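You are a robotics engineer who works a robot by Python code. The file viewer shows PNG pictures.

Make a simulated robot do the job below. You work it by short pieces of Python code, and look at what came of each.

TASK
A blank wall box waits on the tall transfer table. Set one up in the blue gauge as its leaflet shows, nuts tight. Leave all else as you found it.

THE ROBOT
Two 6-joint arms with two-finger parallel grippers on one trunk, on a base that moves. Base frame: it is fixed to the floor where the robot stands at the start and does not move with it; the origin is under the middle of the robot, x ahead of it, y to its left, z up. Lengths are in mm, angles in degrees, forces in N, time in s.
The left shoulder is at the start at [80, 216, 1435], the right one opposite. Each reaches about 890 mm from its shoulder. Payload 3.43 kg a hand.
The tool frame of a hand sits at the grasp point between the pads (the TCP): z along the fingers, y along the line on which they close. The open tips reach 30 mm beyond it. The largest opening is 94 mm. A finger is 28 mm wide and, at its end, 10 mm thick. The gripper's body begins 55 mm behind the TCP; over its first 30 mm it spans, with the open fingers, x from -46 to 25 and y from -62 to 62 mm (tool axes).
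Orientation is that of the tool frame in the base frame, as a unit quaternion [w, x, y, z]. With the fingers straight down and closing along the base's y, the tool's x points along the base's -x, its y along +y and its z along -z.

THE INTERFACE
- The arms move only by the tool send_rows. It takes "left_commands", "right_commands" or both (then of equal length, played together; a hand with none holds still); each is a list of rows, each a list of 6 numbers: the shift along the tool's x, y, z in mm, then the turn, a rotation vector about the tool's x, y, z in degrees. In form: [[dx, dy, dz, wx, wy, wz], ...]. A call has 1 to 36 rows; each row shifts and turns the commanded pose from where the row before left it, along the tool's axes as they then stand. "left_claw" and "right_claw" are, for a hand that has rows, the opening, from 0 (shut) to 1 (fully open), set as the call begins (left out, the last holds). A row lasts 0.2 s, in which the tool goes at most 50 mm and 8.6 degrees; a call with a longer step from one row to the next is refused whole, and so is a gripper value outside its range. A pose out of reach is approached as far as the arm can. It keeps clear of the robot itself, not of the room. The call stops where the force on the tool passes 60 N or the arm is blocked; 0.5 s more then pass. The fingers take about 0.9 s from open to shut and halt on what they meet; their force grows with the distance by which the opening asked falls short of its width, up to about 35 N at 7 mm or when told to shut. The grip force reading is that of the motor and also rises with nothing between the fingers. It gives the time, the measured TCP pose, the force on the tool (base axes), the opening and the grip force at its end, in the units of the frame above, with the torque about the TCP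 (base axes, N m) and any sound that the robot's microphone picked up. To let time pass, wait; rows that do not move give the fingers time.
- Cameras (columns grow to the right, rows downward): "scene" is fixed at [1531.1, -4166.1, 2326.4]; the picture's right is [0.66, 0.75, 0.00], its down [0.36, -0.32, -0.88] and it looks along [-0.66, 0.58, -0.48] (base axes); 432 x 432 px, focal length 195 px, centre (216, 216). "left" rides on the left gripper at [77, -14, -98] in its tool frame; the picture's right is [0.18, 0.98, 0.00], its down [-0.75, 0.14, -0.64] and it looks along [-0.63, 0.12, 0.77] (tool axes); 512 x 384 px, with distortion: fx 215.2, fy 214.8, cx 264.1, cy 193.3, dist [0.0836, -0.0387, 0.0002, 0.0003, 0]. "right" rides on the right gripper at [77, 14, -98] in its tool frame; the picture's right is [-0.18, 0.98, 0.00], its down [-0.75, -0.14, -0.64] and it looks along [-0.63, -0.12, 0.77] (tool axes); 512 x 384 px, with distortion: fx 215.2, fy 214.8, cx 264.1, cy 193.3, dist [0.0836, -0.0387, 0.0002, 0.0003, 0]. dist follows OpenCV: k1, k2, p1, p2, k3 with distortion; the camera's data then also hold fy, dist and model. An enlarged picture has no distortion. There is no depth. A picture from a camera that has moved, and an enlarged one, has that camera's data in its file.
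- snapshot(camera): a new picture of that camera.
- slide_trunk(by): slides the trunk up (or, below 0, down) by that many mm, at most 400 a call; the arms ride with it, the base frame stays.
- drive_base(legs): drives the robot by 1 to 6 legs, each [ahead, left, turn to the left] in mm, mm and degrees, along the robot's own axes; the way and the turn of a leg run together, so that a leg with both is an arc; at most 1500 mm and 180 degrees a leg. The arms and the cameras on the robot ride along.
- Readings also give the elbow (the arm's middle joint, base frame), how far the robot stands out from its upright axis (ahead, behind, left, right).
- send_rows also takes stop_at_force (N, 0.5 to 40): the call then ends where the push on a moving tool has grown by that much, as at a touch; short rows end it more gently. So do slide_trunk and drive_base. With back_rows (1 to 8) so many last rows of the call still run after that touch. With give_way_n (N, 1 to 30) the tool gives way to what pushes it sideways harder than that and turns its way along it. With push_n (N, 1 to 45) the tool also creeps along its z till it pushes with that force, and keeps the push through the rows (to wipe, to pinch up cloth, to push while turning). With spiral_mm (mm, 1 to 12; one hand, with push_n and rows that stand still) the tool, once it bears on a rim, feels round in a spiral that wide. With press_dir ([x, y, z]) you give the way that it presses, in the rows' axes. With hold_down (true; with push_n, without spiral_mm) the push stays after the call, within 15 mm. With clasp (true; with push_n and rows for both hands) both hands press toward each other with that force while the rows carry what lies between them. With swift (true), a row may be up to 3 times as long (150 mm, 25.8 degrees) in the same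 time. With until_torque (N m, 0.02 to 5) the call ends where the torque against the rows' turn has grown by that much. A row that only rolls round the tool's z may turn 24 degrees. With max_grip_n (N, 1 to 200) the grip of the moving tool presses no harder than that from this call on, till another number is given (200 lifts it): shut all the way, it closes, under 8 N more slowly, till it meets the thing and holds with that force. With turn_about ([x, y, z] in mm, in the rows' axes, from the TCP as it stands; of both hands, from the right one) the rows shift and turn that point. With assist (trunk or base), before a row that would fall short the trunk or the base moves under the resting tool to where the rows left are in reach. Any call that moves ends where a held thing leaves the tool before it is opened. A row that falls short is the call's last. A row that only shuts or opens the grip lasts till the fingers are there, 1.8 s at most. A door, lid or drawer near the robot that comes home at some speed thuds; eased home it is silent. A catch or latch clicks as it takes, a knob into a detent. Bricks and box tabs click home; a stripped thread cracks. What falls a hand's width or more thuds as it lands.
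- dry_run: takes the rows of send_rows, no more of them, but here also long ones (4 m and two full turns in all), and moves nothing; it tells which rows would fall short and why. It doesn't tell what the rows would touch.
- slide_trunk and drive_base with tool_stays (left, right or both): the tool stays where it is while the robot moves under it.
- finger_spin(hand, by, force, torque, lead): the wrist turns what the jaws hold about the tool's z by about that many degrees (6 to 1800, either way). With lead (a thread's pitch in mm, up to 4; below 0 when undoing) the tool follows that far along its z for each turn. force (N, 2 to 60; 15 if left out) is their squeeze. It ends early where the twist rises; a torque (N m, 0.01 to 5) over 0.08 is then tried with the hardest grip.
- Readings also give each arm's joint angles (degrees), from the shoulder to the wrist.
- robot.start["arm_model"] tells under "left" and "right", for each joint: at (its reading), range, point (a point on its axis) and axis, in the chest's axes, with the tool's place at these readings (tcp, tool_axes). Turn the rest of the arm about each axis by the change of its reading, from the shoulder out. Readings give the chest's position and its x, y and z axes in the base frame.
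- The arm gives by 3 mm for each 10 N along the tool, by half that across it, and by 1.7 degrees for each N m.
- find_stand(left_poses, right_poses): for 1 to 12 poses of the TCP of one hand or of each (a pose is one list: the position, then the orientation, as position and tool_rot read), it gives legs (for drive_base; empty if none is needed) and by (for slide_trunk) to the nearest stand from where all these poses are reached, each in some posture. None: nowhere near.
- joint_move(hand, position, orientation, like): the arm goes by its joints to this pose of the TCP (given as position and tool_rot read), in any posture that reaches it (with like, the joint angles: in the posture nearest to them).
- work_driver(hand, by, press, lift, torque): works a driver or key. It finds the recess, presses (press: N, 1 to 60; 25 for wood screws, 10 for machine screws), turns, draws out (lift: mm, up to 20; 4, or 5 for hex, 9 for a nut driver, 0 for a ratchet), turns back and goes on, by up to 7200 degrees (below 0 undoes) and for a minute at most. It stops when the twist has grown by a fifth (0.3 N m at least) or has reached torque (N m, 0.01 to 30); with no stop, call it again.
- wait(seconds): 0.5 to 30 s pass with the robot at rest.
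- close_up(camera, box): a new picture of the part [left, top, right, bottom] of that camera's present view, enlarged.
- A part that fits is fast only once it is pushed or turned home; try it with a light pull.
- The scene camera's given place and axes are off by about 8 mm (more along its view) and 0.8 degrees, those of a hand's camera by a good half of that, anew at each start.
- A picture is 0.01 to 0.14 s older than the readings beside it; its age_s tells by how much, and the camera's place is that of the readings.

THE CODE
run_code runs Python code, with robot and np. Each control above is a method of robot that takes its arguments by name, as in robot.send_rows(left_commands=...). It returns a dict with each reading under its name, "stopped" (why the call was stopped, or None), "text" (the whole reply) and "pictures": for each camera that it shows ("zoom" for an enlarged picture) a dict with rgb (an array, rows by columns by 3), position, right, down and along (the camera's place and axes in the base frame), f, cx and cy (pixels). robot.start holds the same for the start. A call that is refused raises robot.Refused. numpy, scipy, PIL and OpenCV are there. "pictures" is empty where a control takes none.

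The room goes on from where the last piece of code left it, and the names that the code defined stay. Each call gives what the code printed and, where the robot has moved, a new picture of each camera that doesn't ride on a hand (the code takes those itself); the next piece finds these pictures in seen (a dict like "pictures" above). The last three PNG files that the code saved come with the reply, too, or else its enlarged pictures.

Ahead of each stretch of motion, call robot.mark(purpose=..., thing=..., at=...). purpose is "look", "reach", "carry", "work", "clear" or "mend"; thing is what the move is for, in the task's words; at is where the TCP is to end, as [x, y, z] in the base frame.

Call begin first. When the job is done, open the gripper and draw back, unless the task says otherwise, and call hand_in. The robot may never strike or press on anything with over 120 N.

Request:
begin()

```text
The code runs in /workdir/runs/start0.
t: 0.0
left_position: [547.0, 119.5, 998.9]
left_tool_rot: [0.0, 0.001, 1.0, 0.0]
left_contact_force: [0.2, 0.4, 0.8]
left_wrist_torque: [0.01, -0.02, 0.01]
left_gripper_width: 93.8
left_gripper_force: 0.0
left_joint angles: [-11.6, 22.1, 0.0, 91.3, 0.0, -113.4, 11.6]
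left_elbow: [248.4, 178.9, 1112.9]
right_position: [552.6, -269.0, 999.7]
right_tool_rot: [0.001, 0.0, 1.0, 0.0]
right_contact_force: [0.9, 0.5, 0.9]
right_wrist_torque: [0.01, 0.0, 0.02]
right_gripper_width: 94.0
right_gripper_force: 0.0
right_joint angles: [6.5, 21.9, 0.0, 91.6, 0.0, -113.5, -6.5]
right_elbow: [247.4, -235.8, 1113.3]
trunk travel left (down, up): [-766.0, 74.0]
robot x, y, heading: [-2.3, -0.9, 0.0]
stands out: [599.0, 332.0, 304.0, 331.0]
chest position: [0.8, 0.3, 1435.4]
chest axes: [[1.0, 0.0, -0.0002], [0.0, 1.0, 0.0], [0.0002, 0.0, 1.0]]
at 0 s; pictures: scene
```

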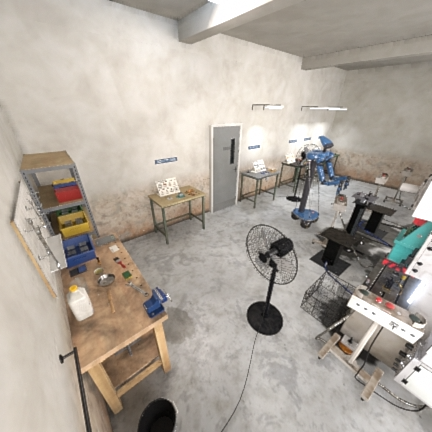

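```python
from PIL import Image
import json
def sv(p,name,scale=1):
    im=Image.fromarray(p['rgb'])
    if scale!=1: im=im.resize((int(im.width*scale),int(im.height*scale)),Image.LANCZOS)
    im.save(name)
print(robot.start.keys())
print(robot.start['arm_model'])
r=robot.snapshot(camera='left'); print(r['text']); sv(r['pictures']['left'],'l.png',2)
print({k:v for k,v in r['pictures']['left'].items() if k!='rgb'})
r=robot.snapshot(camera='right'); sv(r['pictures']['right'],'r.png',2)
r=robot.close_up(camera='scene',box=[216,100,432,316]); print(r['text']); sv(r['pictures']['zoom'],'z.png',2)
print({k:v for k,v in r['pictures']['zoom'].items() if k!='rgb'}, r['pictures']['zoom']['rgb'].shape)
```

```text
dict_keys(['stopped', 'text', 't', 'left_position', 'left_tool_rot', 'left_contact_force', 'left_wrist_torque', 'left_gripper_width', 'left_gripper_force', 'left_joint angles', 'left_elbow', 'right_position', 'right_tool_rot', 'right_contact_force', 'right_wrist_torque', 'right_gripper_width', 'right_gripper_force', 'right_joint angles', 'right_elbow', 'trunk travel left (down, up)', 'robot x, y, heading', 'stands out', 'chest position', 'chest axes', 'pictures', 'arm_model'])
{'left': {'at': [-11.58, 22.09, 0.0, 91.35, 0.0, -113.43, 11.58], 'range': [[-107.0, 107.0], [-66.0, 124.0], [0.0, 0.0], [2.0, 147.0], [-164.0, 164.0], [-115.0, 115.0], [-172.0, 172.0]], 'point': [[79.6, 215.7, 102.1], [79.6, 215.7, 0.2], [119.7, 207.5, -100.5], [246.8, 181.4, -321.6], [352.6, 159.8, -315.2], [546.7, 120.0, -229.2], [546.7, 120.0, -299.2]], 'axis': [[-0.0002, 0.0, 1.0], [-0.2007, -0.9797, 0.0], [0.0, 0.0, 0.0], [-0.2007, -0.9797, 0.0], [-0.8987, 0.1841, -0.398], [-0.2007, -0.9797, -0.0001], [-0.0003, 0.0, 1.0]], 'slides': [False, False, False, False, False, False, False], 'tcp': [546.7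, 120.0, -434.2], 'tool_axes': [[-1.0, 0.0, -0.0003], [0.0, 1.0, 0.0], [0.0003, 0.0, -1.0]]}, 'right': {'at': [6.5, 21.91, 0.0, 91.62, 0.0, -113.53, -6.5], 'range': [[-107.0, 107.0], [-66.0, 124.0], [0.0, 0.0], [2.0, 147.0], [-164.0, 164.0], [-115.0, 115.0], [-172.0, 172.0]], 'point': [[79.6, -215.6, 102.1], [79.6, -215.6, 0.2], [120.0, -220.2, -100.6], [248.2, -234.8, -322.2], [355.5, -247.0, -315.5], [552.2, -269.4, -229.2], [552.2, -269.4, -299.2]], 'axis': [[0.0002, 0.0, -1.0], [-0.1132, -0.9936, 0.0], [0.0, 0.0, 0.0], [-0.1132, -0.9936, 0.0], [0.9108, -0.1037, 0.3995], [-0.1132, -0.9936, 0.0], [0.0002, -0.0001, -1.0]], 'slides': [False, False, False, False, False, False, False], 'tcp': [552.2, -269.4, -434.2], 'tool_axes': [[-1.0, 0.0, -0.0002], [0.0, 1.0, -0.0001], [0.0002, -0.0001, -1.0]]}}
taken
{'position': array([ 471.5,  104.6, 1097.5]), 'right': array([-1.846e-01,  9.828e-01, -9.000e-04]), 'down': array([0.7533, 0.1421, 0.6421]), 'along': array([ 0.6312,  0.1179, -0.7666]), 'f': 215.2, 'cx': 264.1, 'cy': 193.3, 'fy': 214.8, 'dist': array([ 0.0836, -0.0387,  0.0002,  0.0003,  0.    ]), 'model': 'radial', 'age_s': 0.021}
2.00 times; it has an f, cx and cy of its own
{'position': array([ 1531.1, -4166.1,  2326.4]), 'right': array([0.6612, 0.7502, 0.    ]), 'down': array([ 0.3598, -0.3172, -0.8775]), 'along': array([-0.6582,  0.5802, -0.4797]), 'f': 389.9, 'cx': 0.0, 'cy': 232.0, 'age_s': 0.025} (432, 432, 3)
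at 0 s; pictures: l.png, r.png, z.png
```

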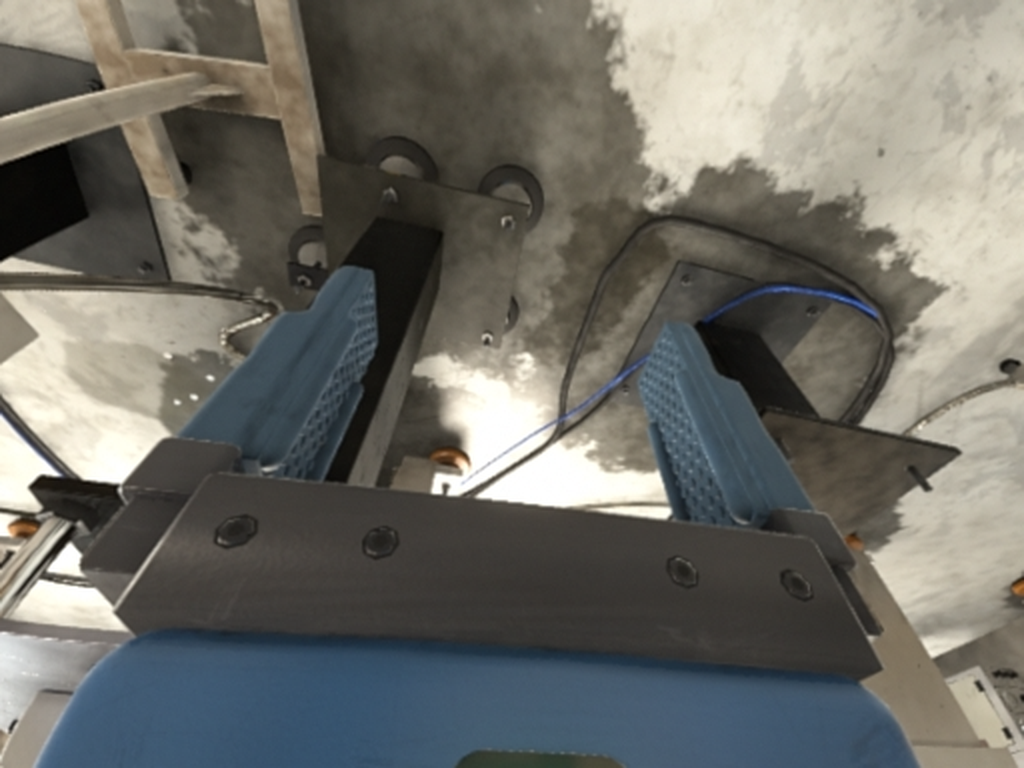

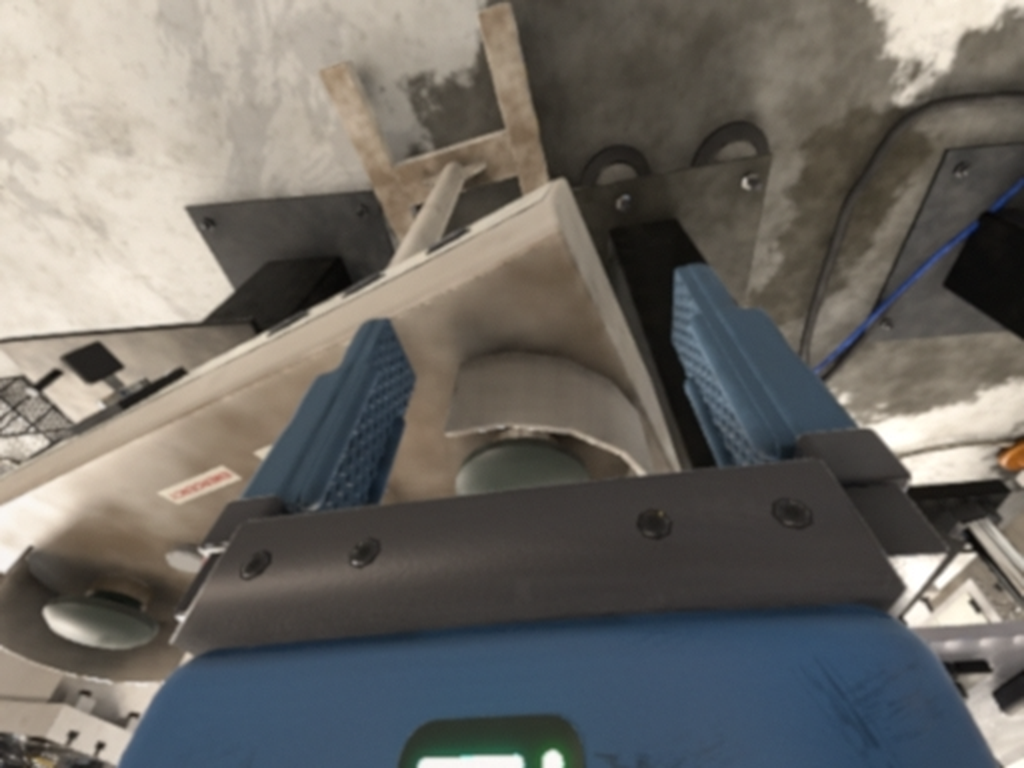

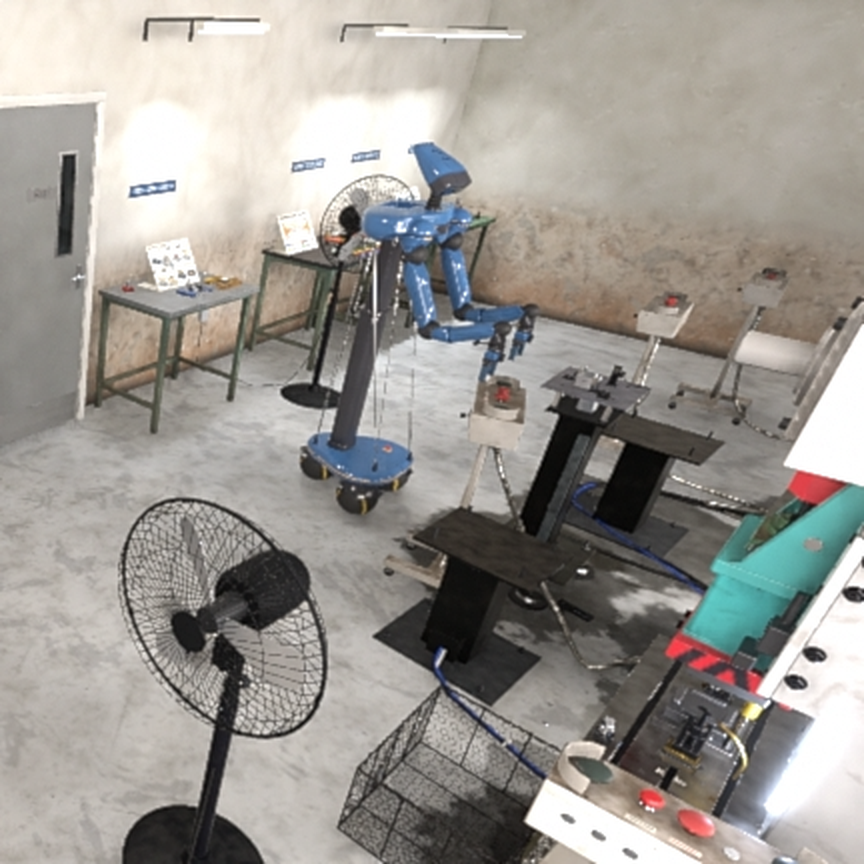

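```python
def zoom(cam,box,name=None,scale=2):
    r=robot.close_up(camera=cam,box=[float(b) for b in box]); p=r['pictures']['zoom']
    if name: sv(p,name,scale)
    return p
z1=zoom('scene',[340,180,388,228],'z1.png')
z2=zoom('scene',[236,140,290,194],'z2.png')
z3=zoom('scene',[144,152,208,216],'z3.png')
```

```text
at 0 s; pictures: z1.png, z2.png, z3.png
```

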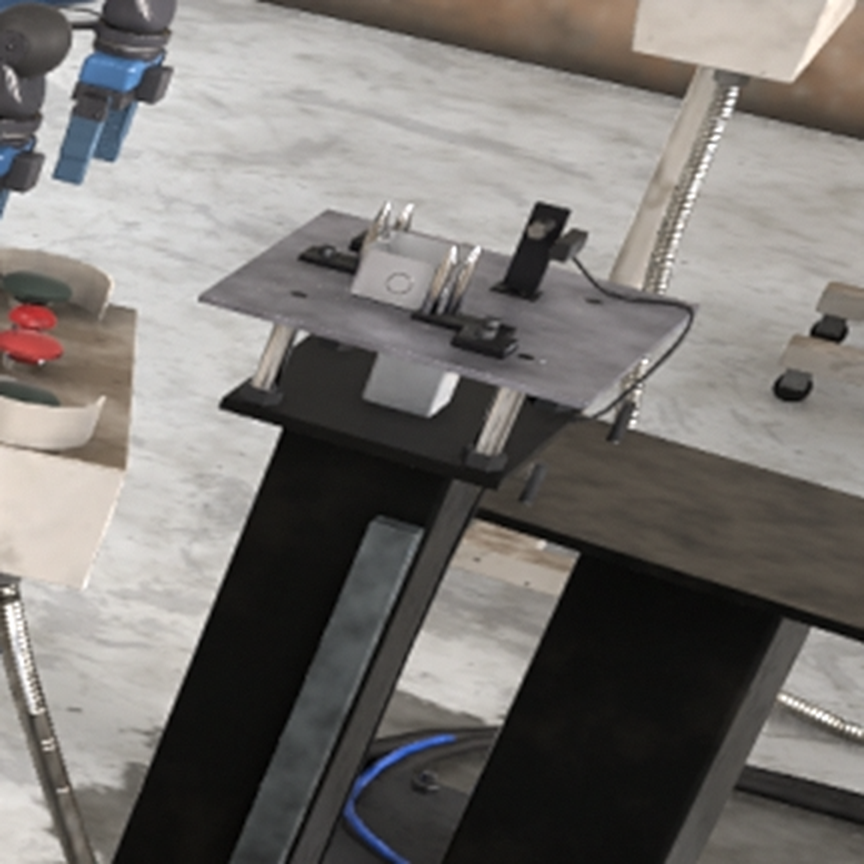

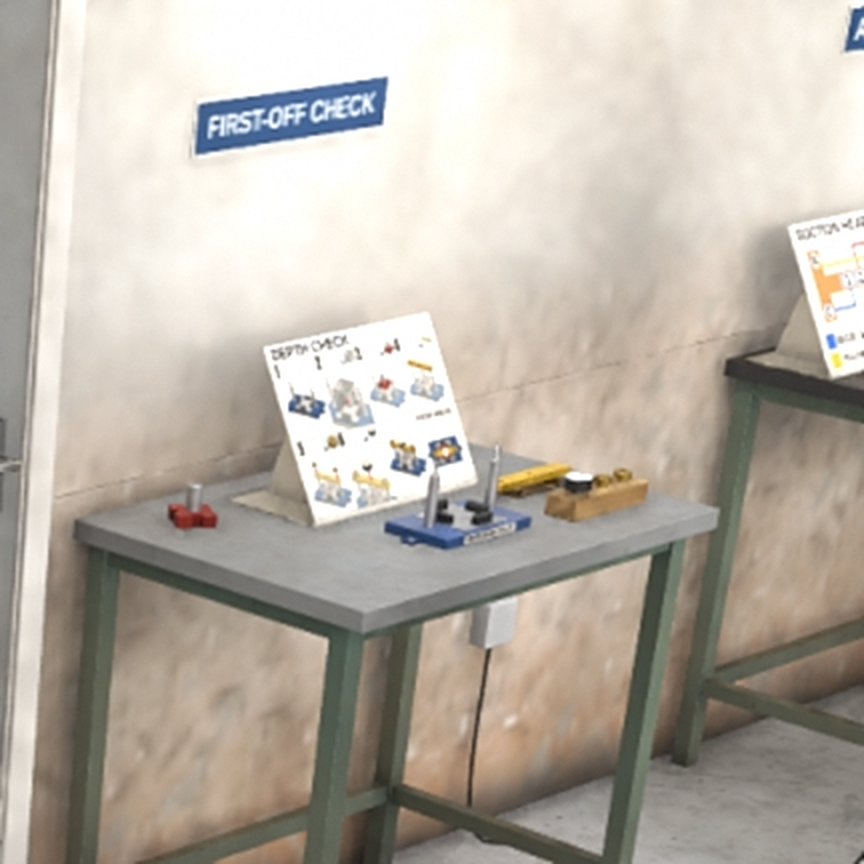

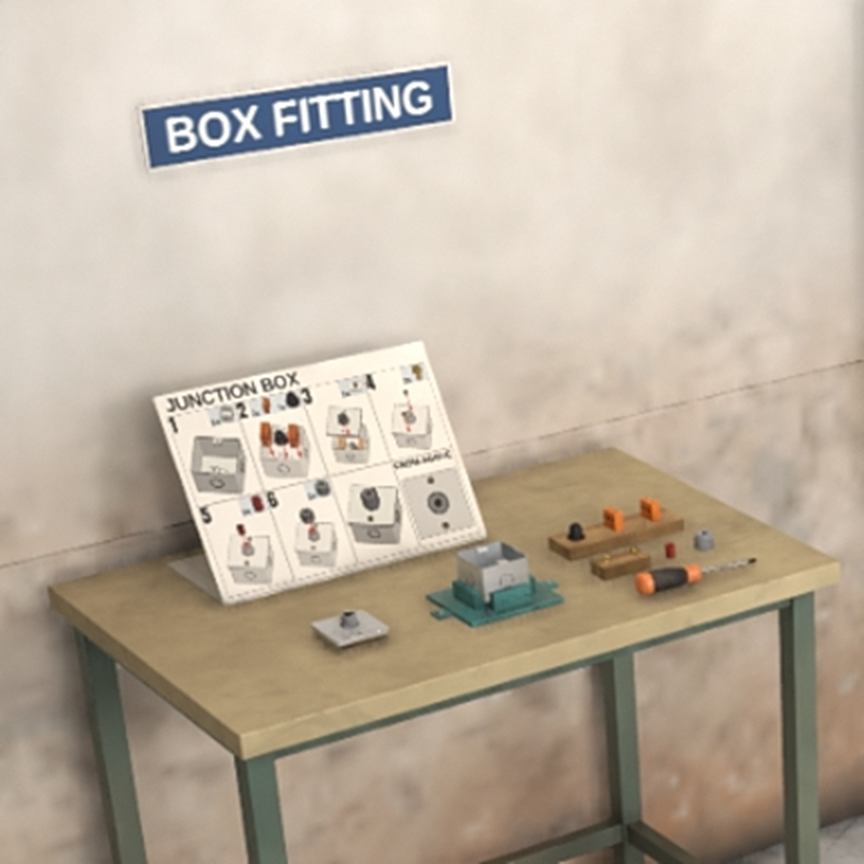

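```python
import cv2
from scipy.spatial.transform import Rotation as Rot
def ray(p,u,v):
    if 'dist' in p and p.get('dist') is not None and np.any(p['dist']):
        K=np.array([[p['f'],0,p['cx']],[0,p.get('fy',p['f']),p['cy']],[0,0,1]])
        x,y=cv2.undistortPoints(np.array([[[u,v]]],float),K,np.array(p['dist'],float))[0,0]
    else:
        x=(u-p['cx'])/p['f']; y=(v-p['cy'])/p.get('fy',p['f'])
    d=x*np.array(p['right'])+y*np.array(p['down'])+np.array(p['along'])
    return np.array(p['position'],float), d/np.linalg.norm(d)
def onz(p,u,v,z):
    o,d=ray(p,u,v); return o+d*(z-o[2])/d[2]
def onplane(p,u,v,p0,n):
    o,d=ray(p,u,v); n=np.array(n,float); return o+d*np.dot(np.array(p0)-o,n)/np.dot(d,n)
def proj(p,X):
    X=np.atleast_2d(np.array(X,float))-np.array(p['position'])
    c=np.stack([X@np.array(p['right']),X@np.array(p['down']),X@np.array(p['along'])],1)
    x=c[:,0]/c[:,2]; y=c[:,1]/c[:,2]
    if 'dist' in p and p.get('dist') is not None and np.any(p['dist']):
        k1,k2,p1,p2,k3=p['dist']; r2=x*x+y*y; s=1+k1*r2+k2*r2*r2+k3*r2**3
        x,y=x*s+2*p1*x*y+p2*(r2+2*x*x), y*s+p1*(r2+2*y*y)+2*p2*x*y
    return np.stack([p['f']*x+p['cx'],p.get('fy',p['f'])*y+p['cy']],1)
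def tri(rays):
    A=np.zeros((3,3)); b=np.zeros(3)
    for o,d in rays:
        M=np.eye(3)-np.outer(d,d); A+=M; b+=M@o
    X=np.linalg.solve(A,b)
    return X,[float(np.linalg.norm(np.cross(X-o,d))) for o,d in rays]
np.set_printoptions(precision=2,suppress=True)
z=zoom('scene',[216,100,432,316])
# table legs on the floor
for n,(u,v) in dict(leg_fl=(155,432),leg_fr=(231,401),leg_bl=(96,405),leg_br=(174,377),fanbase=(312,395),fan2=(195,850),robot=(358,490)).items():
    print(n,onz(z,u/2,v/2,0))
for h in (750,800,850,900):
    print(h,[onz(z2,u/2,v/2,h) for u,v in [(360,614),(718,510),(75,522)]])
for h in (850,900,950,1000):
    print(h,[onz(z1,u/2,v/2,h) for u,v in [(200,297),(328,210),(697,305),(585,412),(390,300)]])
za=zoom('scene',[328,175,400,247],'z1.png')
zb=zoom('scene',[228,140,300,212],'z2.png')
zc=zoom('scene',[280,170,400,290],'z3.png')
```

```text
leg_fl [-1308.35  -273.83     0.  ]
leg_fr [-1265.32   546.14     0.  ]
leg_bl [-1868.79  -245.38     0.  ]
leg_br [-1825.09   604.81     0.  ]
fanbase [-930.89 1090.29    0.  ]
fan2 [  730.   -2611.58     0.  ]
robot [-35.13  11.87   0.  ]
750 [array([-1432.7 ,   -77.47,   750.  ]), array([-1382.88,   890.19,   750.  ]), array([-2095.89,   -33.49,   750.  ])]
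800 [array([-1338.7 ,  -207.15,   800.  ]), array([-1290.46,   729.82,   800.  ]), array([-1980.85,  -164.56,   800.  ])]
850 [array([-1244.69,  -336.84,   850.  ]), array([-1198.03,   569.44,   850.  ]), array([-1865.81,  -295.64,   850.  ])]
900 [array([-1150.69,  -466.52,   900.  ]), array([-1105.61,   409.07,   900.  ]), array([-1750.77,  -426.72,   900.  ])]
850 [array([642.19,  97.38, 850.  ]), array([650.56, 488.41, 850.  ]), array([1000.72,  471.2 ,  850.  ]), array([998.89,  58.31, 850.  ]), array([779.63, 240.92, 850.  ])]
900 [array([672.29, -47.01, 900.  ]), array([680.38, 330.78, 900.  ]), array([1018.68,  314.15,  900.  ]), array([1016.91,  -84.75,  900.  ]), array([805.08,  91.67, 900.  ])]
950 [array([ 702.39, -191.4 ,  950.  ]), array([710.2 , 173.15, 950.  ]), array([1036.64,  157.1 ,  950.  ]), array([1034.94, -227.81,  950.  ]), array([830.53, -57.58, 950.  ])]
1000 [array([ 732.5 , -335.79, 1000.  ]), array([ 740.02,   15.52, 1000.  ]), array([1054.6 ,    0.06, 1000.  ]), array([1052.96, -370.88, 1000.  ]), array([ 855.98, -206.83, 1000.  ])]
at 0 s; pictures: z1.png, z2.png, z3.png
```

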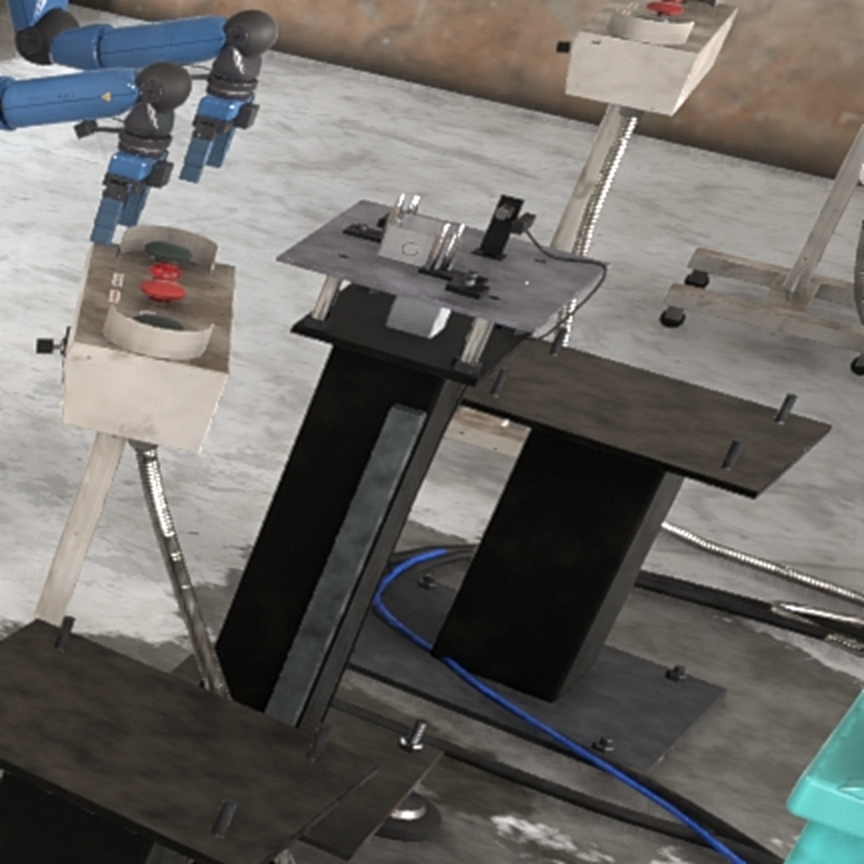

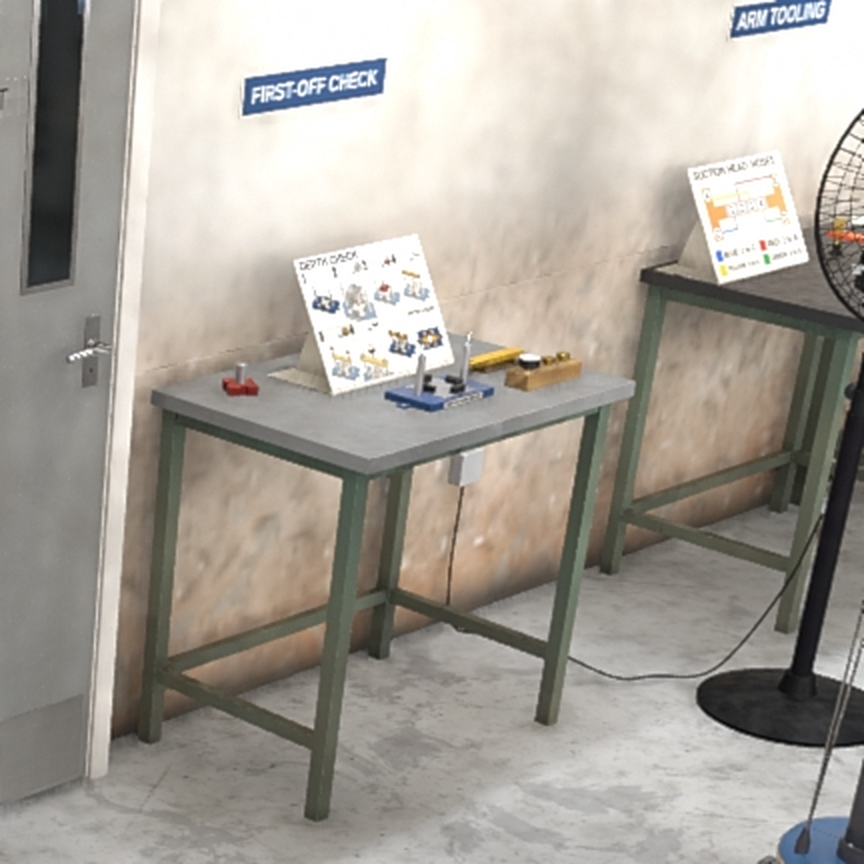

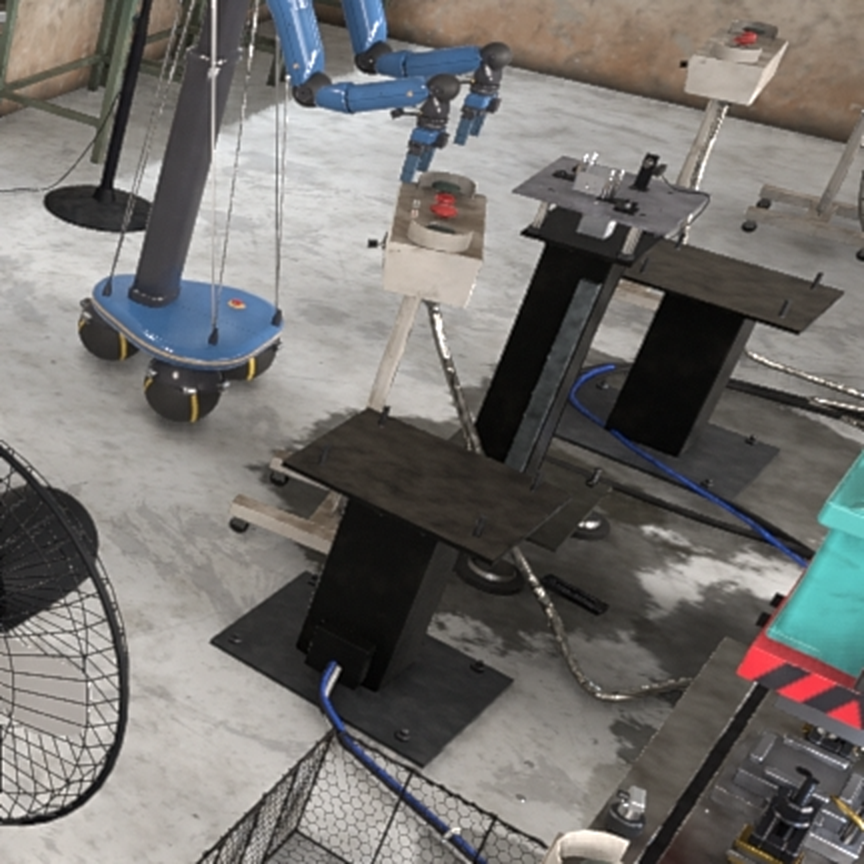

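```python
L0=robot.snapshot(camera='left')['pictures']['left']; R0=robot.snapshot(camera='right')['pictures']['right']
print(tri([ray(L0,375/2,220/2),ray(R0,610/2,228/2)]))
print(tri([ray(L0,441/2,232/2),ray(R0,680/2,220/2)]))
print('subplate near right corner',tri([ray(L0,32/2,485/2),ray(za,292/2,328/2)]))
print('console corner',tri([ray(R0,558/2,182/2),ray(za,92/2,260/2)]))
l1=zoom('left',[0,220,170,384],'z1.png')
r1=zoom('right',[342,220,512,384],'z2.png')
print(l1['rgb'].shape, l1['f'],l1['cx'],l1['cy'])
```

```text
(array([ 836.31, -148.02,  182.92]), [4.941857269343666, 4.941857269343668])
(array([833.95, -12.  , 201.04]), [1.458218579534922, 1.4582185795347145])
subplate near right corner (array([ 776.52, -209.46,  878.38]), [27.413672036298433, 27.413672036298497])
console corner (array([ 505.35, -260.87,  904.78]), [23.509944722722206, 23.509944722722086])
(384, 512, 3) 486.6 621.4 -58.2
at 0 s; pictures: z1.png, z2.png
```

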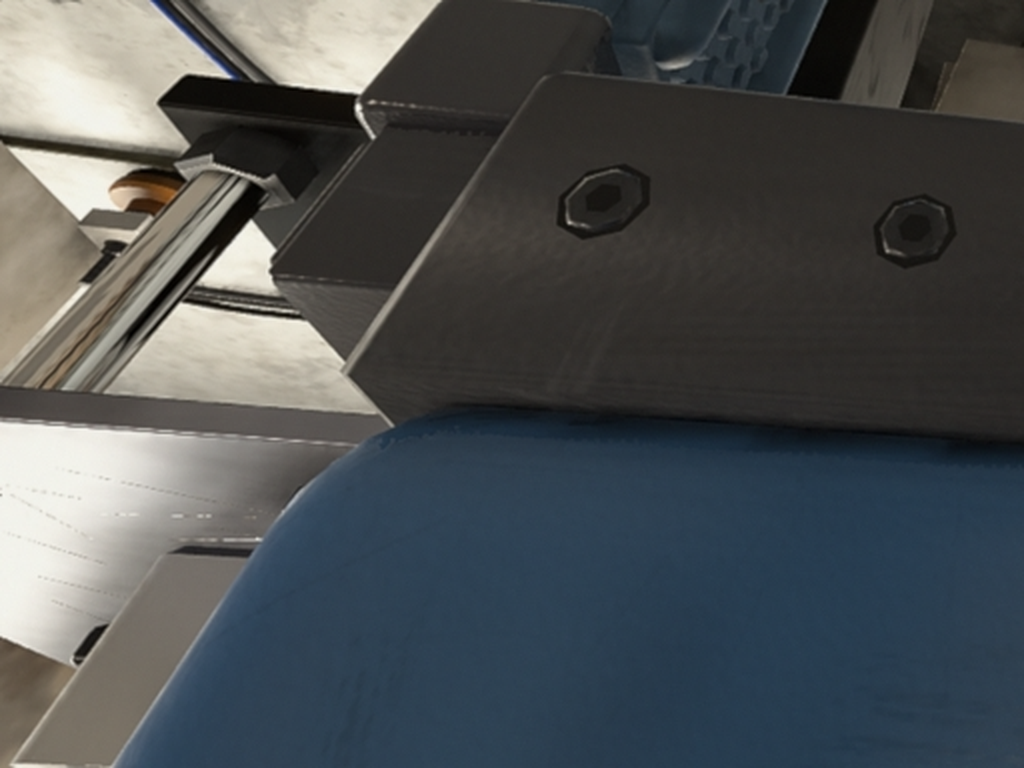

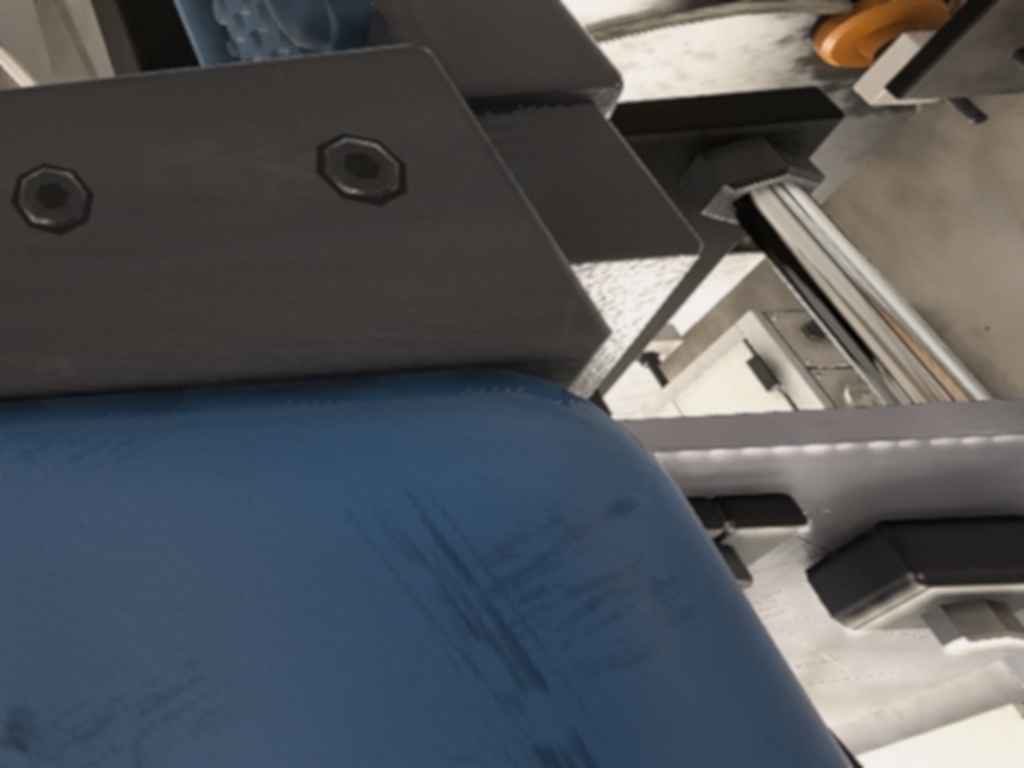

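```python
S=robot.start
def Rq(q): return Rot.from_quat([q[1],q[2],q[3],q[0]]).as_matrix()
def qR(R):
    q=Rot.from_matrix(R).as_quat(); return [float(q[3]),float(q[0]),float(q[1]),float(q[2])]
for h in ('left','right'):
    P=np.array(S[h+'_position']);R=Rq(S[h+'_tool_rot'])
    print(h,proj(za,[P+R@np.array([0,s*52,30]) for s in (-1,1)])*2)
print(proj(za,[[836,-148,190],[834,-12,190]])*2)
zd=zoom('scene',[328,175,364,211],'z1.png')
for h in ('left','right'):
    P=np.array(S[h+'_position']);R=Rq(S[h+'_tool_rot'])
    print(h,proj(zd,[P+R@np.array([0,s*52,30]) for s in (-1,1)])*2)
zd2=zoom('scene',[352,186,378,212],'z2.png')
```

```text
left [[229.28 176.88]
 [252.38 161.67]]
right [[140.85 239.04]
 [166.77 221.78]]
[[223.31 706.75]
 [251.53 675.97]]
left [[458.55 353.76]
 [504.75 323.34]]
right [[281.7  478.08]
 [333.54 443.55]]
at 0 s; pictures: z1.png, z2.png
```

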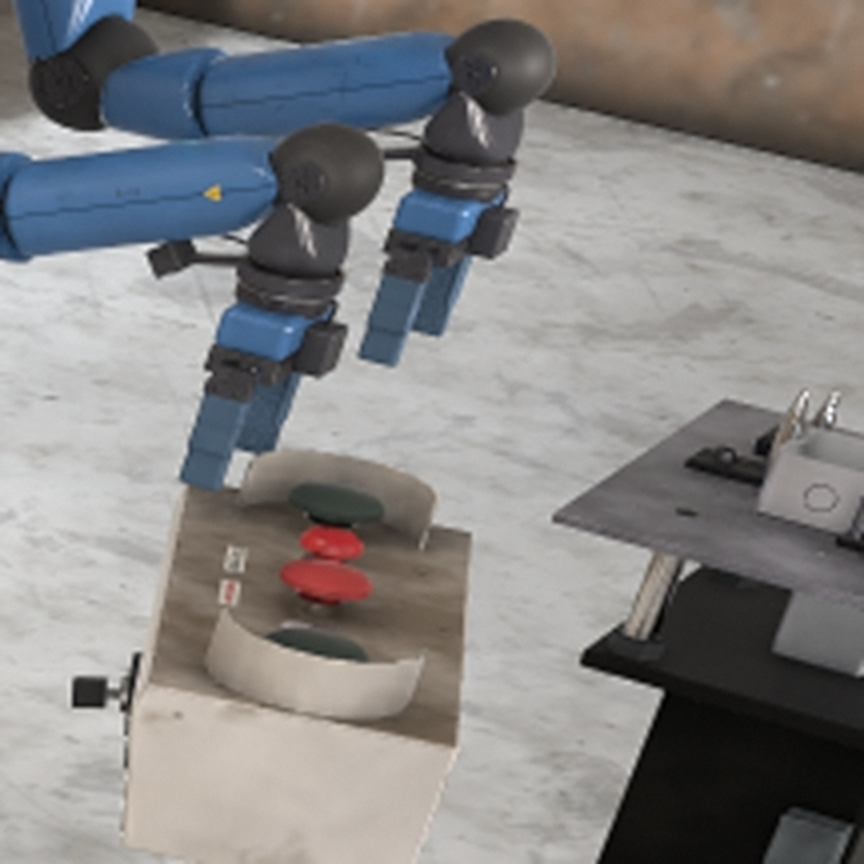

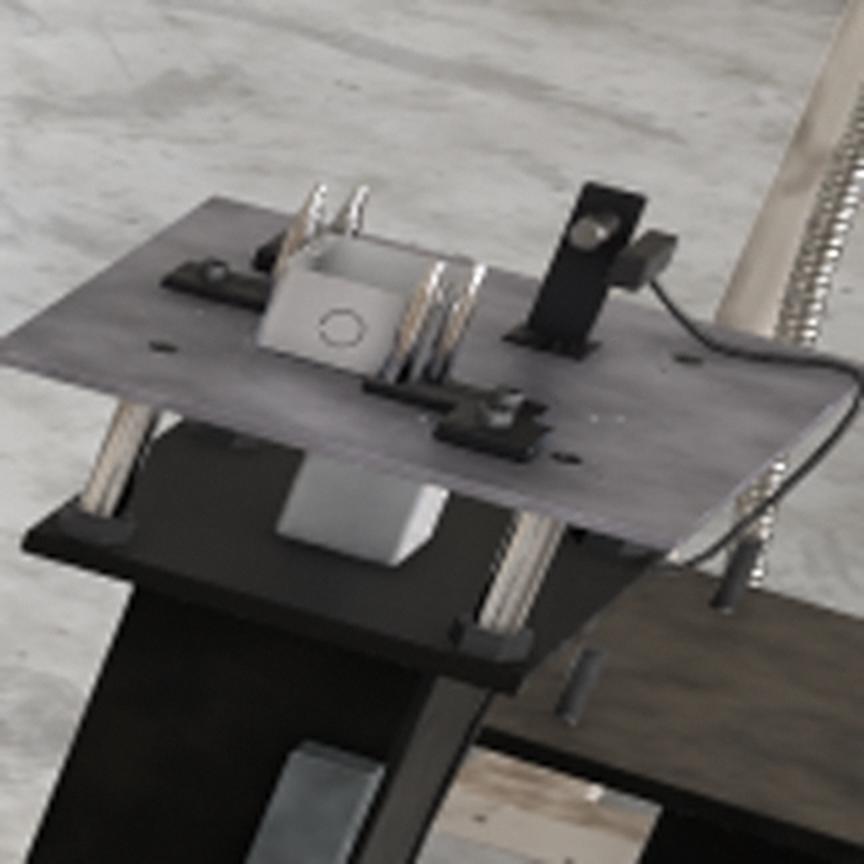

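```python
obs=[(380,360),(428,331),(200,485),(255,450)]
Xs=[np.array(S[h+'_position'])+Rq(S[h+'_tool_rot'])@np.array([0,s*52,30]) for h in ('left','right') for s in (-1,1)]
o=np.array(zd['position'])
a=np.mean([ray(zd,u/2,v/2)[1] for u,v in obs],0); b=np.mean([(X-o)/np.linalg.norm(X-o) for X in Xs],0)
Rsc=Rot.from_rotvec(np.cross(a,b)).as_matrix(); print(np.degrees(np.cross(a,b)))
def fixs(p):
    q=dict(p)
    for k in ('right','down','along'): q[k]=Rsc@np.array(p[k])
    return q
zaf=fixs(za); zd2f=fixs(zd2)
print('subplate corner',tri([ray(l1,160/2,103/2),ray(zd2f,24/2,535/2)]))
print('console corner',tri([ray(R0,558/2,182/2),ray(fixs(zd),183/2,487/2)]))
# plate front edge
for h in (930,940,950,960,970):
    print(h,onz(zd2f,0,358/2,h),onz(zd2f,215/2,196/2,h),onz(l1,5/2,418/2,h),onz(r1,1000/2,440/2,h), 'box',onz(zd2f,258/2,343/2,h),onz(zd2f,380/2,376/2,h))
zf=fixs(z)
for n,(u,v) in dict(leg_fl=(155,432),leg_fr=(231,401),leg_bl=(96,405),leg_br=(174,377),fanbase=(312,395),fan2=(195,850),robot=(358,490)).items():
    print(n,onz(zf,u/2,v/2,0))
```

```text
[ 0.25 -0.14 -0.61]
subplate corner (array([ 806.21, -214.14,  885.94]), [4.85212654817507, 4.852126548175445])
console corner (array([ 520.35, -252.96,  938.65]), [1.2242134556872892, 1.2242134556874447])
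930 [735.5  -77.55 930.  ] [738.03 308.78 930.  ] [ 990.65 -323.04  930.  ] [991.8  153.68 930.  ] box [827.7   60.87 930.  ] [889.45  57.61 930.  ]
940 [ 741.2  -106.83  940.  ] [743.71 276.73 940.  ] [ 959.65 -297.51  940.  ] [960.97 129.21 940.  ] box [832.74  30.6  940.  ] [894.05  27.36 940.  ]
950 [ 746.9  -136.11  950.  ] [749.39 244.69 950.  ] [ 928.66 -271.98  950.  ] [930.15 104.73 950.  ] box [837.78   0.33 950.  ] [898.64  -2.88 950.  ]
960 [ 752.6  -165.38  960.  ] [755.07 212.64 960.  ] [ 897.67 -246.45  960.  ] [899.32  80.26 960.  ] box [842.81 -29.94 960.  ] [903.24 -33.13 960.  ]
970 [ 758.29 -194.66  970.  ] [760.75 180.59 970.  ] [ 866.67 -220.92  970.  ] [868.5   55.79 970.  ] box [847.85 -60.21 970.  ] [907.83 -63.38 970.  ]
leg_fl [-1273.24  -216.58     0.  ]
leg_fr [-1225.69   614.1      0.  ]
leg_bl [-1833.97  -184.17     0.  ]
leg_br [-1786.55   676.77     0.  ]
fanbase [-886.83 1165.29    0.  ]
fan2 [  750.74 -2589.72     0.  ]
robot [ 5.63 64.77  0.  ]
at 0 s; pictures: none, as the robot has not moved
```

```python
st=dict(robot.start)
def upd(r,show=True):
    for k,v in r.items():
        if k not in('pictures',): st[k]=v
    if show:
        print('t',r.get('t'),'stopped',r.get('stopped'),'base',r.get('robot x, y, heading'),'trunk',r.get('trunk travel left (down, up)'))
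        for h in ('left','right'):
            print(' ',h,r[h+'_position'],r[h+'_tool_rot'],'F',r[h+'_contact_force'],'T',r[h+'_wrist_torque'],'w',r[h+'_gripper_width'],r[h+'_gripper_force'],'j',r[h+'_joint angles'])
        known=('left_','right_','t:','trunk travel','robot x','stands out','chest ')
        for l in r['text'].split('\n'):
            if not l.startswith(known) or 'mean' in l: print('  >',l)
    return r
def pose(h): return np.array(st[h+'_position'],float),Rq(st[h+'_tool_rot'])
def Rz(a): return Rot.from_euler('z',a,degrees=True).as_matrix()
def Ry(a): return Rot.from_euler('y',a,degrees=True).as_matrix()
def Rx(a): return Rot.from_euler('x',a,degrees=True).as_matrix()
RD=np.diag([-1.,1,-1])
def down(yaw=0,tilt=0):
    # yaw: direction in which the hand camera looks; tilt: fingers lean forward
    return Rz(yaw)@Ry(-tilt)@RD
def seg(P0,R0,P1,R1,v=40,w=7.5,n=None):
    rv=Rot.from_matrix(R0.T@R1).as_rotvec()
    if n is None: n=max(1,int(np.ceil(max(np.linalg.norm(np.array(P1)-P0)/v,np.degrees(np.linalg.norm(rv))/w))))
    return [(P0+(np.array(P1)-P0)*i/n,R0@Rot.from_rotvec(rv*i/n).as_matrix()) for i in range(1,n+1)]
def torows(P,R,poses):
    rows=[]
    for P1,R1 in poses:
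        rows.append([float(x) for x in np.r_[R.T@(P1-P),Rot.from_matrix(R.T@R1).as_rotvec(degrees=True)]]); P,R=P1,R1
    return rows
def path(h,wps,v=40,w=7.5,start=None):
    P0,R0=start if start is not None else pose(h)
    P,R=P0,R0; ps=[]
    for wp in wps:
        P1=np.array(wp[0],float); R1=wp[1] if len(wp)>1 and wp[1] is not None else R
        ps+=seg(P,R,P1,R1,wp[2] if len(wp)>2 else v,w); P,R=P1,R1
    return torows(P0,R0,ps)
AM=robot.start['arm_model']
def fk(h,q,allp=False):
    m=AM[h]; R=np.eye(3); t=np.zeros(3); pts=[]
    for i in range(7):
        ax=np.array(m['axis'][i],float); p=np.array(m['point'][i],float)
        pts.append(R@p+t)
        if np.linalg.norm(ax)<.5: continue
        Ri=Rot.from_rotvec(ax/np.linalg.norm(ax)*np.radians(q[i]-m['at'][i])).as_matrix()
        t=t+R@(p-Ri@p); R=R@Ri
    out=(R@np.array(m['tcp'])+t,R@np.array(m['tool_axes']).T)
    return out+(pts,) if allp else out
from scipy.optimize import least_squares
def ik(h,P,R,base=None,q0=None):
    # base=(x,y,heading,chest z)
    if base is None: c=np.array(st['chest position']); C=np.array(st['chest axes']).T
    else: c=np.array([base[0],base[1],base[3]]); C=Rz(base[2])
    Pc=C.T@(np.array(P)-c); Rc=C.T@R; idx=[0,1,3,4,5,6]
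    rg=np.array(AM[h]['range'])[idx]
    q0=np.array(st[h+'_joint angles'] if q0 is None else q0,float)
    def f(x):
        q=np.zeros(7); q[idx]=x; p,r=fk(h,q)
        return np.r_[p-Pc,5*Rot.from_matrix(r.T@Rc).as_rotvec(degrees=True)]
    s=least_squares(f,np.clip(q0[idx],rg[:,0]+.1,rg[:,1]-.1),bounds=(rg[:,0],rg[:,1]))
    q=np.zeros(7); q[idx]=s.x
    return q.round(1),round(float(np.linalg.norm(s.fun)),1)
for u,v in [(335,68),(497,8)]: print('console foot',onz(R0,u/2,v/2,110))
for u,v in [(400,136),(512,165)]: print('table foot',onz(L0,u/2,v/2,10))
print('lowtable',onz(L0,680/2,261/2,10))
for P,R in [([830,-114,1170],down(0,10)),([901,-114,1150],down()),([901,-114,1030],down())]:
    print(ik('right',P,R,(235,100,0,1505)))
```

```text
console foot [ 485.08 -612.45  110.  ]
console foot [ 458.62 -306.66  110.  ]
table foot [ 718.52 -133.77   10.  ]
table foot [727.09 114.12  10.  ]
lowtable [871.62 582.49  10.  ]
(array([  -0.2,   27.9,    0. ,   98.7,   -0. , -115. ,    0.2]), 13.0)
(array([  -0.2,   43.9,    0. ,   68.1,    0. , -112.1,    0.2]), 0.0)
(array([ -0.2,  41.4,   0. ,  51.1,   0. , -92.5,   0.2]), 0.0)
at 0 s; pictures: none, as the robot has not moved
```

```python
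def mv(h,wps,claw=None,v=40,w=7.5,show=True,**kw):
    rows=path(h,wps,v,w); a={h+'_commands':rows}
    if claw is not None: a[h+'_claw']=claw
    return upd(robot.send_rows(**a,**kw),show)
def snap(h,name=None,scale=2):
    p=robot.snapshot(camera=h)['pictures'][h]
    if name: sv(p,name,scale)
    return p
robot.mark(purpose='reach',thing='blank wall box',at=[830,-116,1170])
upd(robot.slide_trunk(by=70))
mv('right',[([595,-216,1170],down(0,16))])
upd(robot.drive_base(legs=[[235,100,0]]))
Ra=snap('right','r.png'); La=snap('left','l.png')
```

```text
t 1.4 stopped None base [-2.3, -0.9, 0.0] trunk [-836.0, 4.0]
  left [546.4, 120.3, 1067.9] [0.0, 0.001, 1.0, 0.0] F [0.0, -0.7, 0.2] T [0.03, 0.02, 0.02] w 93.8 0.0 j [-11.6, 22.0, 0.0, 91.3, 0.0, -113.3, 11.6]
  right [552.7, -270.4, 1068.1] [0.001, 0.0, 1.0, 0.0] F [0.1, 0.3, -0.5] T [0.01, 0.01, 0.01] w 94.0 0.0 j [6.5, 21.8, 0.0, 91.5, 0.0, -113.4, -6.5]
t 2.6 stopped None base [-2.3, -0.9, 0.0] trunk [-836.0, 4.0]
  left [546.8, 120.5, 1068.1] [0.0, 0.001, 1.0, 0.0] F [0.3, -0.5, 0.3] T [0.0, 0.03, -0.01] w 93.8 0.0 j [-11.6, 22.0, 0.0, 91.3, 0.0, -113.3, 11.6]
  right [595.7, -213.6, 1171.1] [0.138, 0.0, 0.99, 0.0] F [-1.1, 0.5, -0.3] T [-0.03, 0.03, 0.01] w 94.0 0.0 j [0.0, 25.8, 0.0, 103.8, 0.1, -113.7, 0.2]
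  > right joints allow a turn about the tool's z of: [170.0, -170.0]
t 6.0 stopped None base [237.1, 102.6, -0.1] trunk [-836.0, 4.0]
  left [781.9, 221.1, 1069.1] [0.0, 0.001, 1.0, 0.0] F [0.3, -0.4, -0.5] T [0.02, 0.0, -0.01] w 93.8 0.1 j [-11.6, 22.1, 0.0, 91.3, 0.0, -113.4, 11.6]
  right [831.0, -113.6, 1170.7] [0.138, 0.0, 0.99, 0.001] F [0.2, -0.4, 0.4] T [-0.02, 0.02, 0.02] w 94.0 0.1 j [0.0, 25.8, 0.0, 103.8, 0.2, -113.7, 0.1]
at 6 s; pictures: scene, r.png, l.png
```

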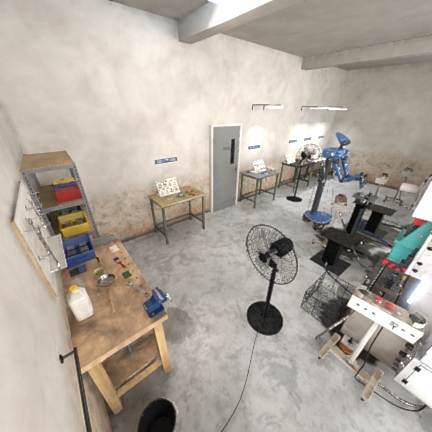

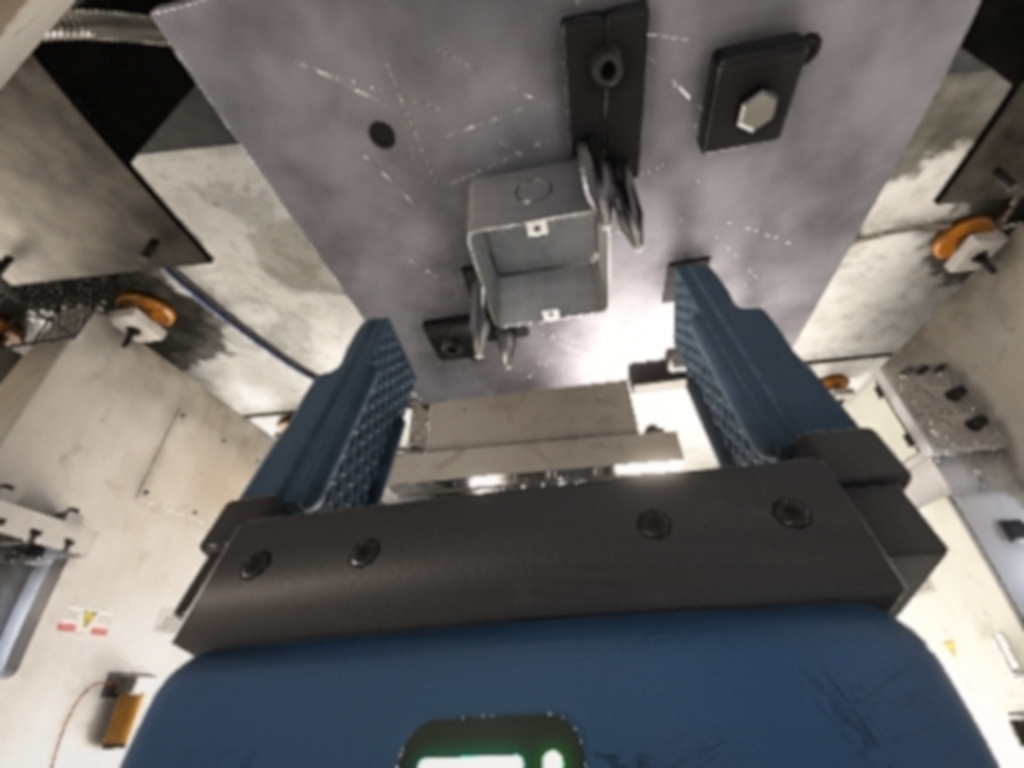

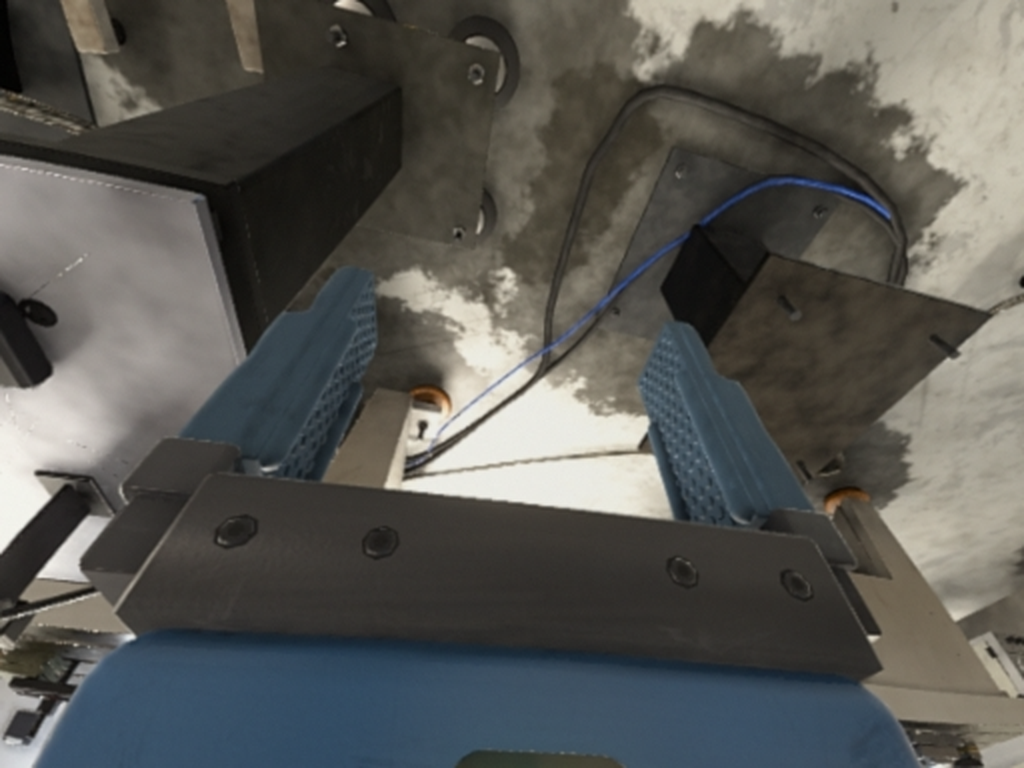

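```python
ra=zoom('right',[196,62,356,182],'z1.png')
sa=fixs(zoom('scene',[350,180,386,216],'z2.png'))
sb=fixs(zoom('scene',[250,155,280,185],'z3.png'))
```

```text
at 6 s; pictures: z1.png, z2.png, z3.png
```

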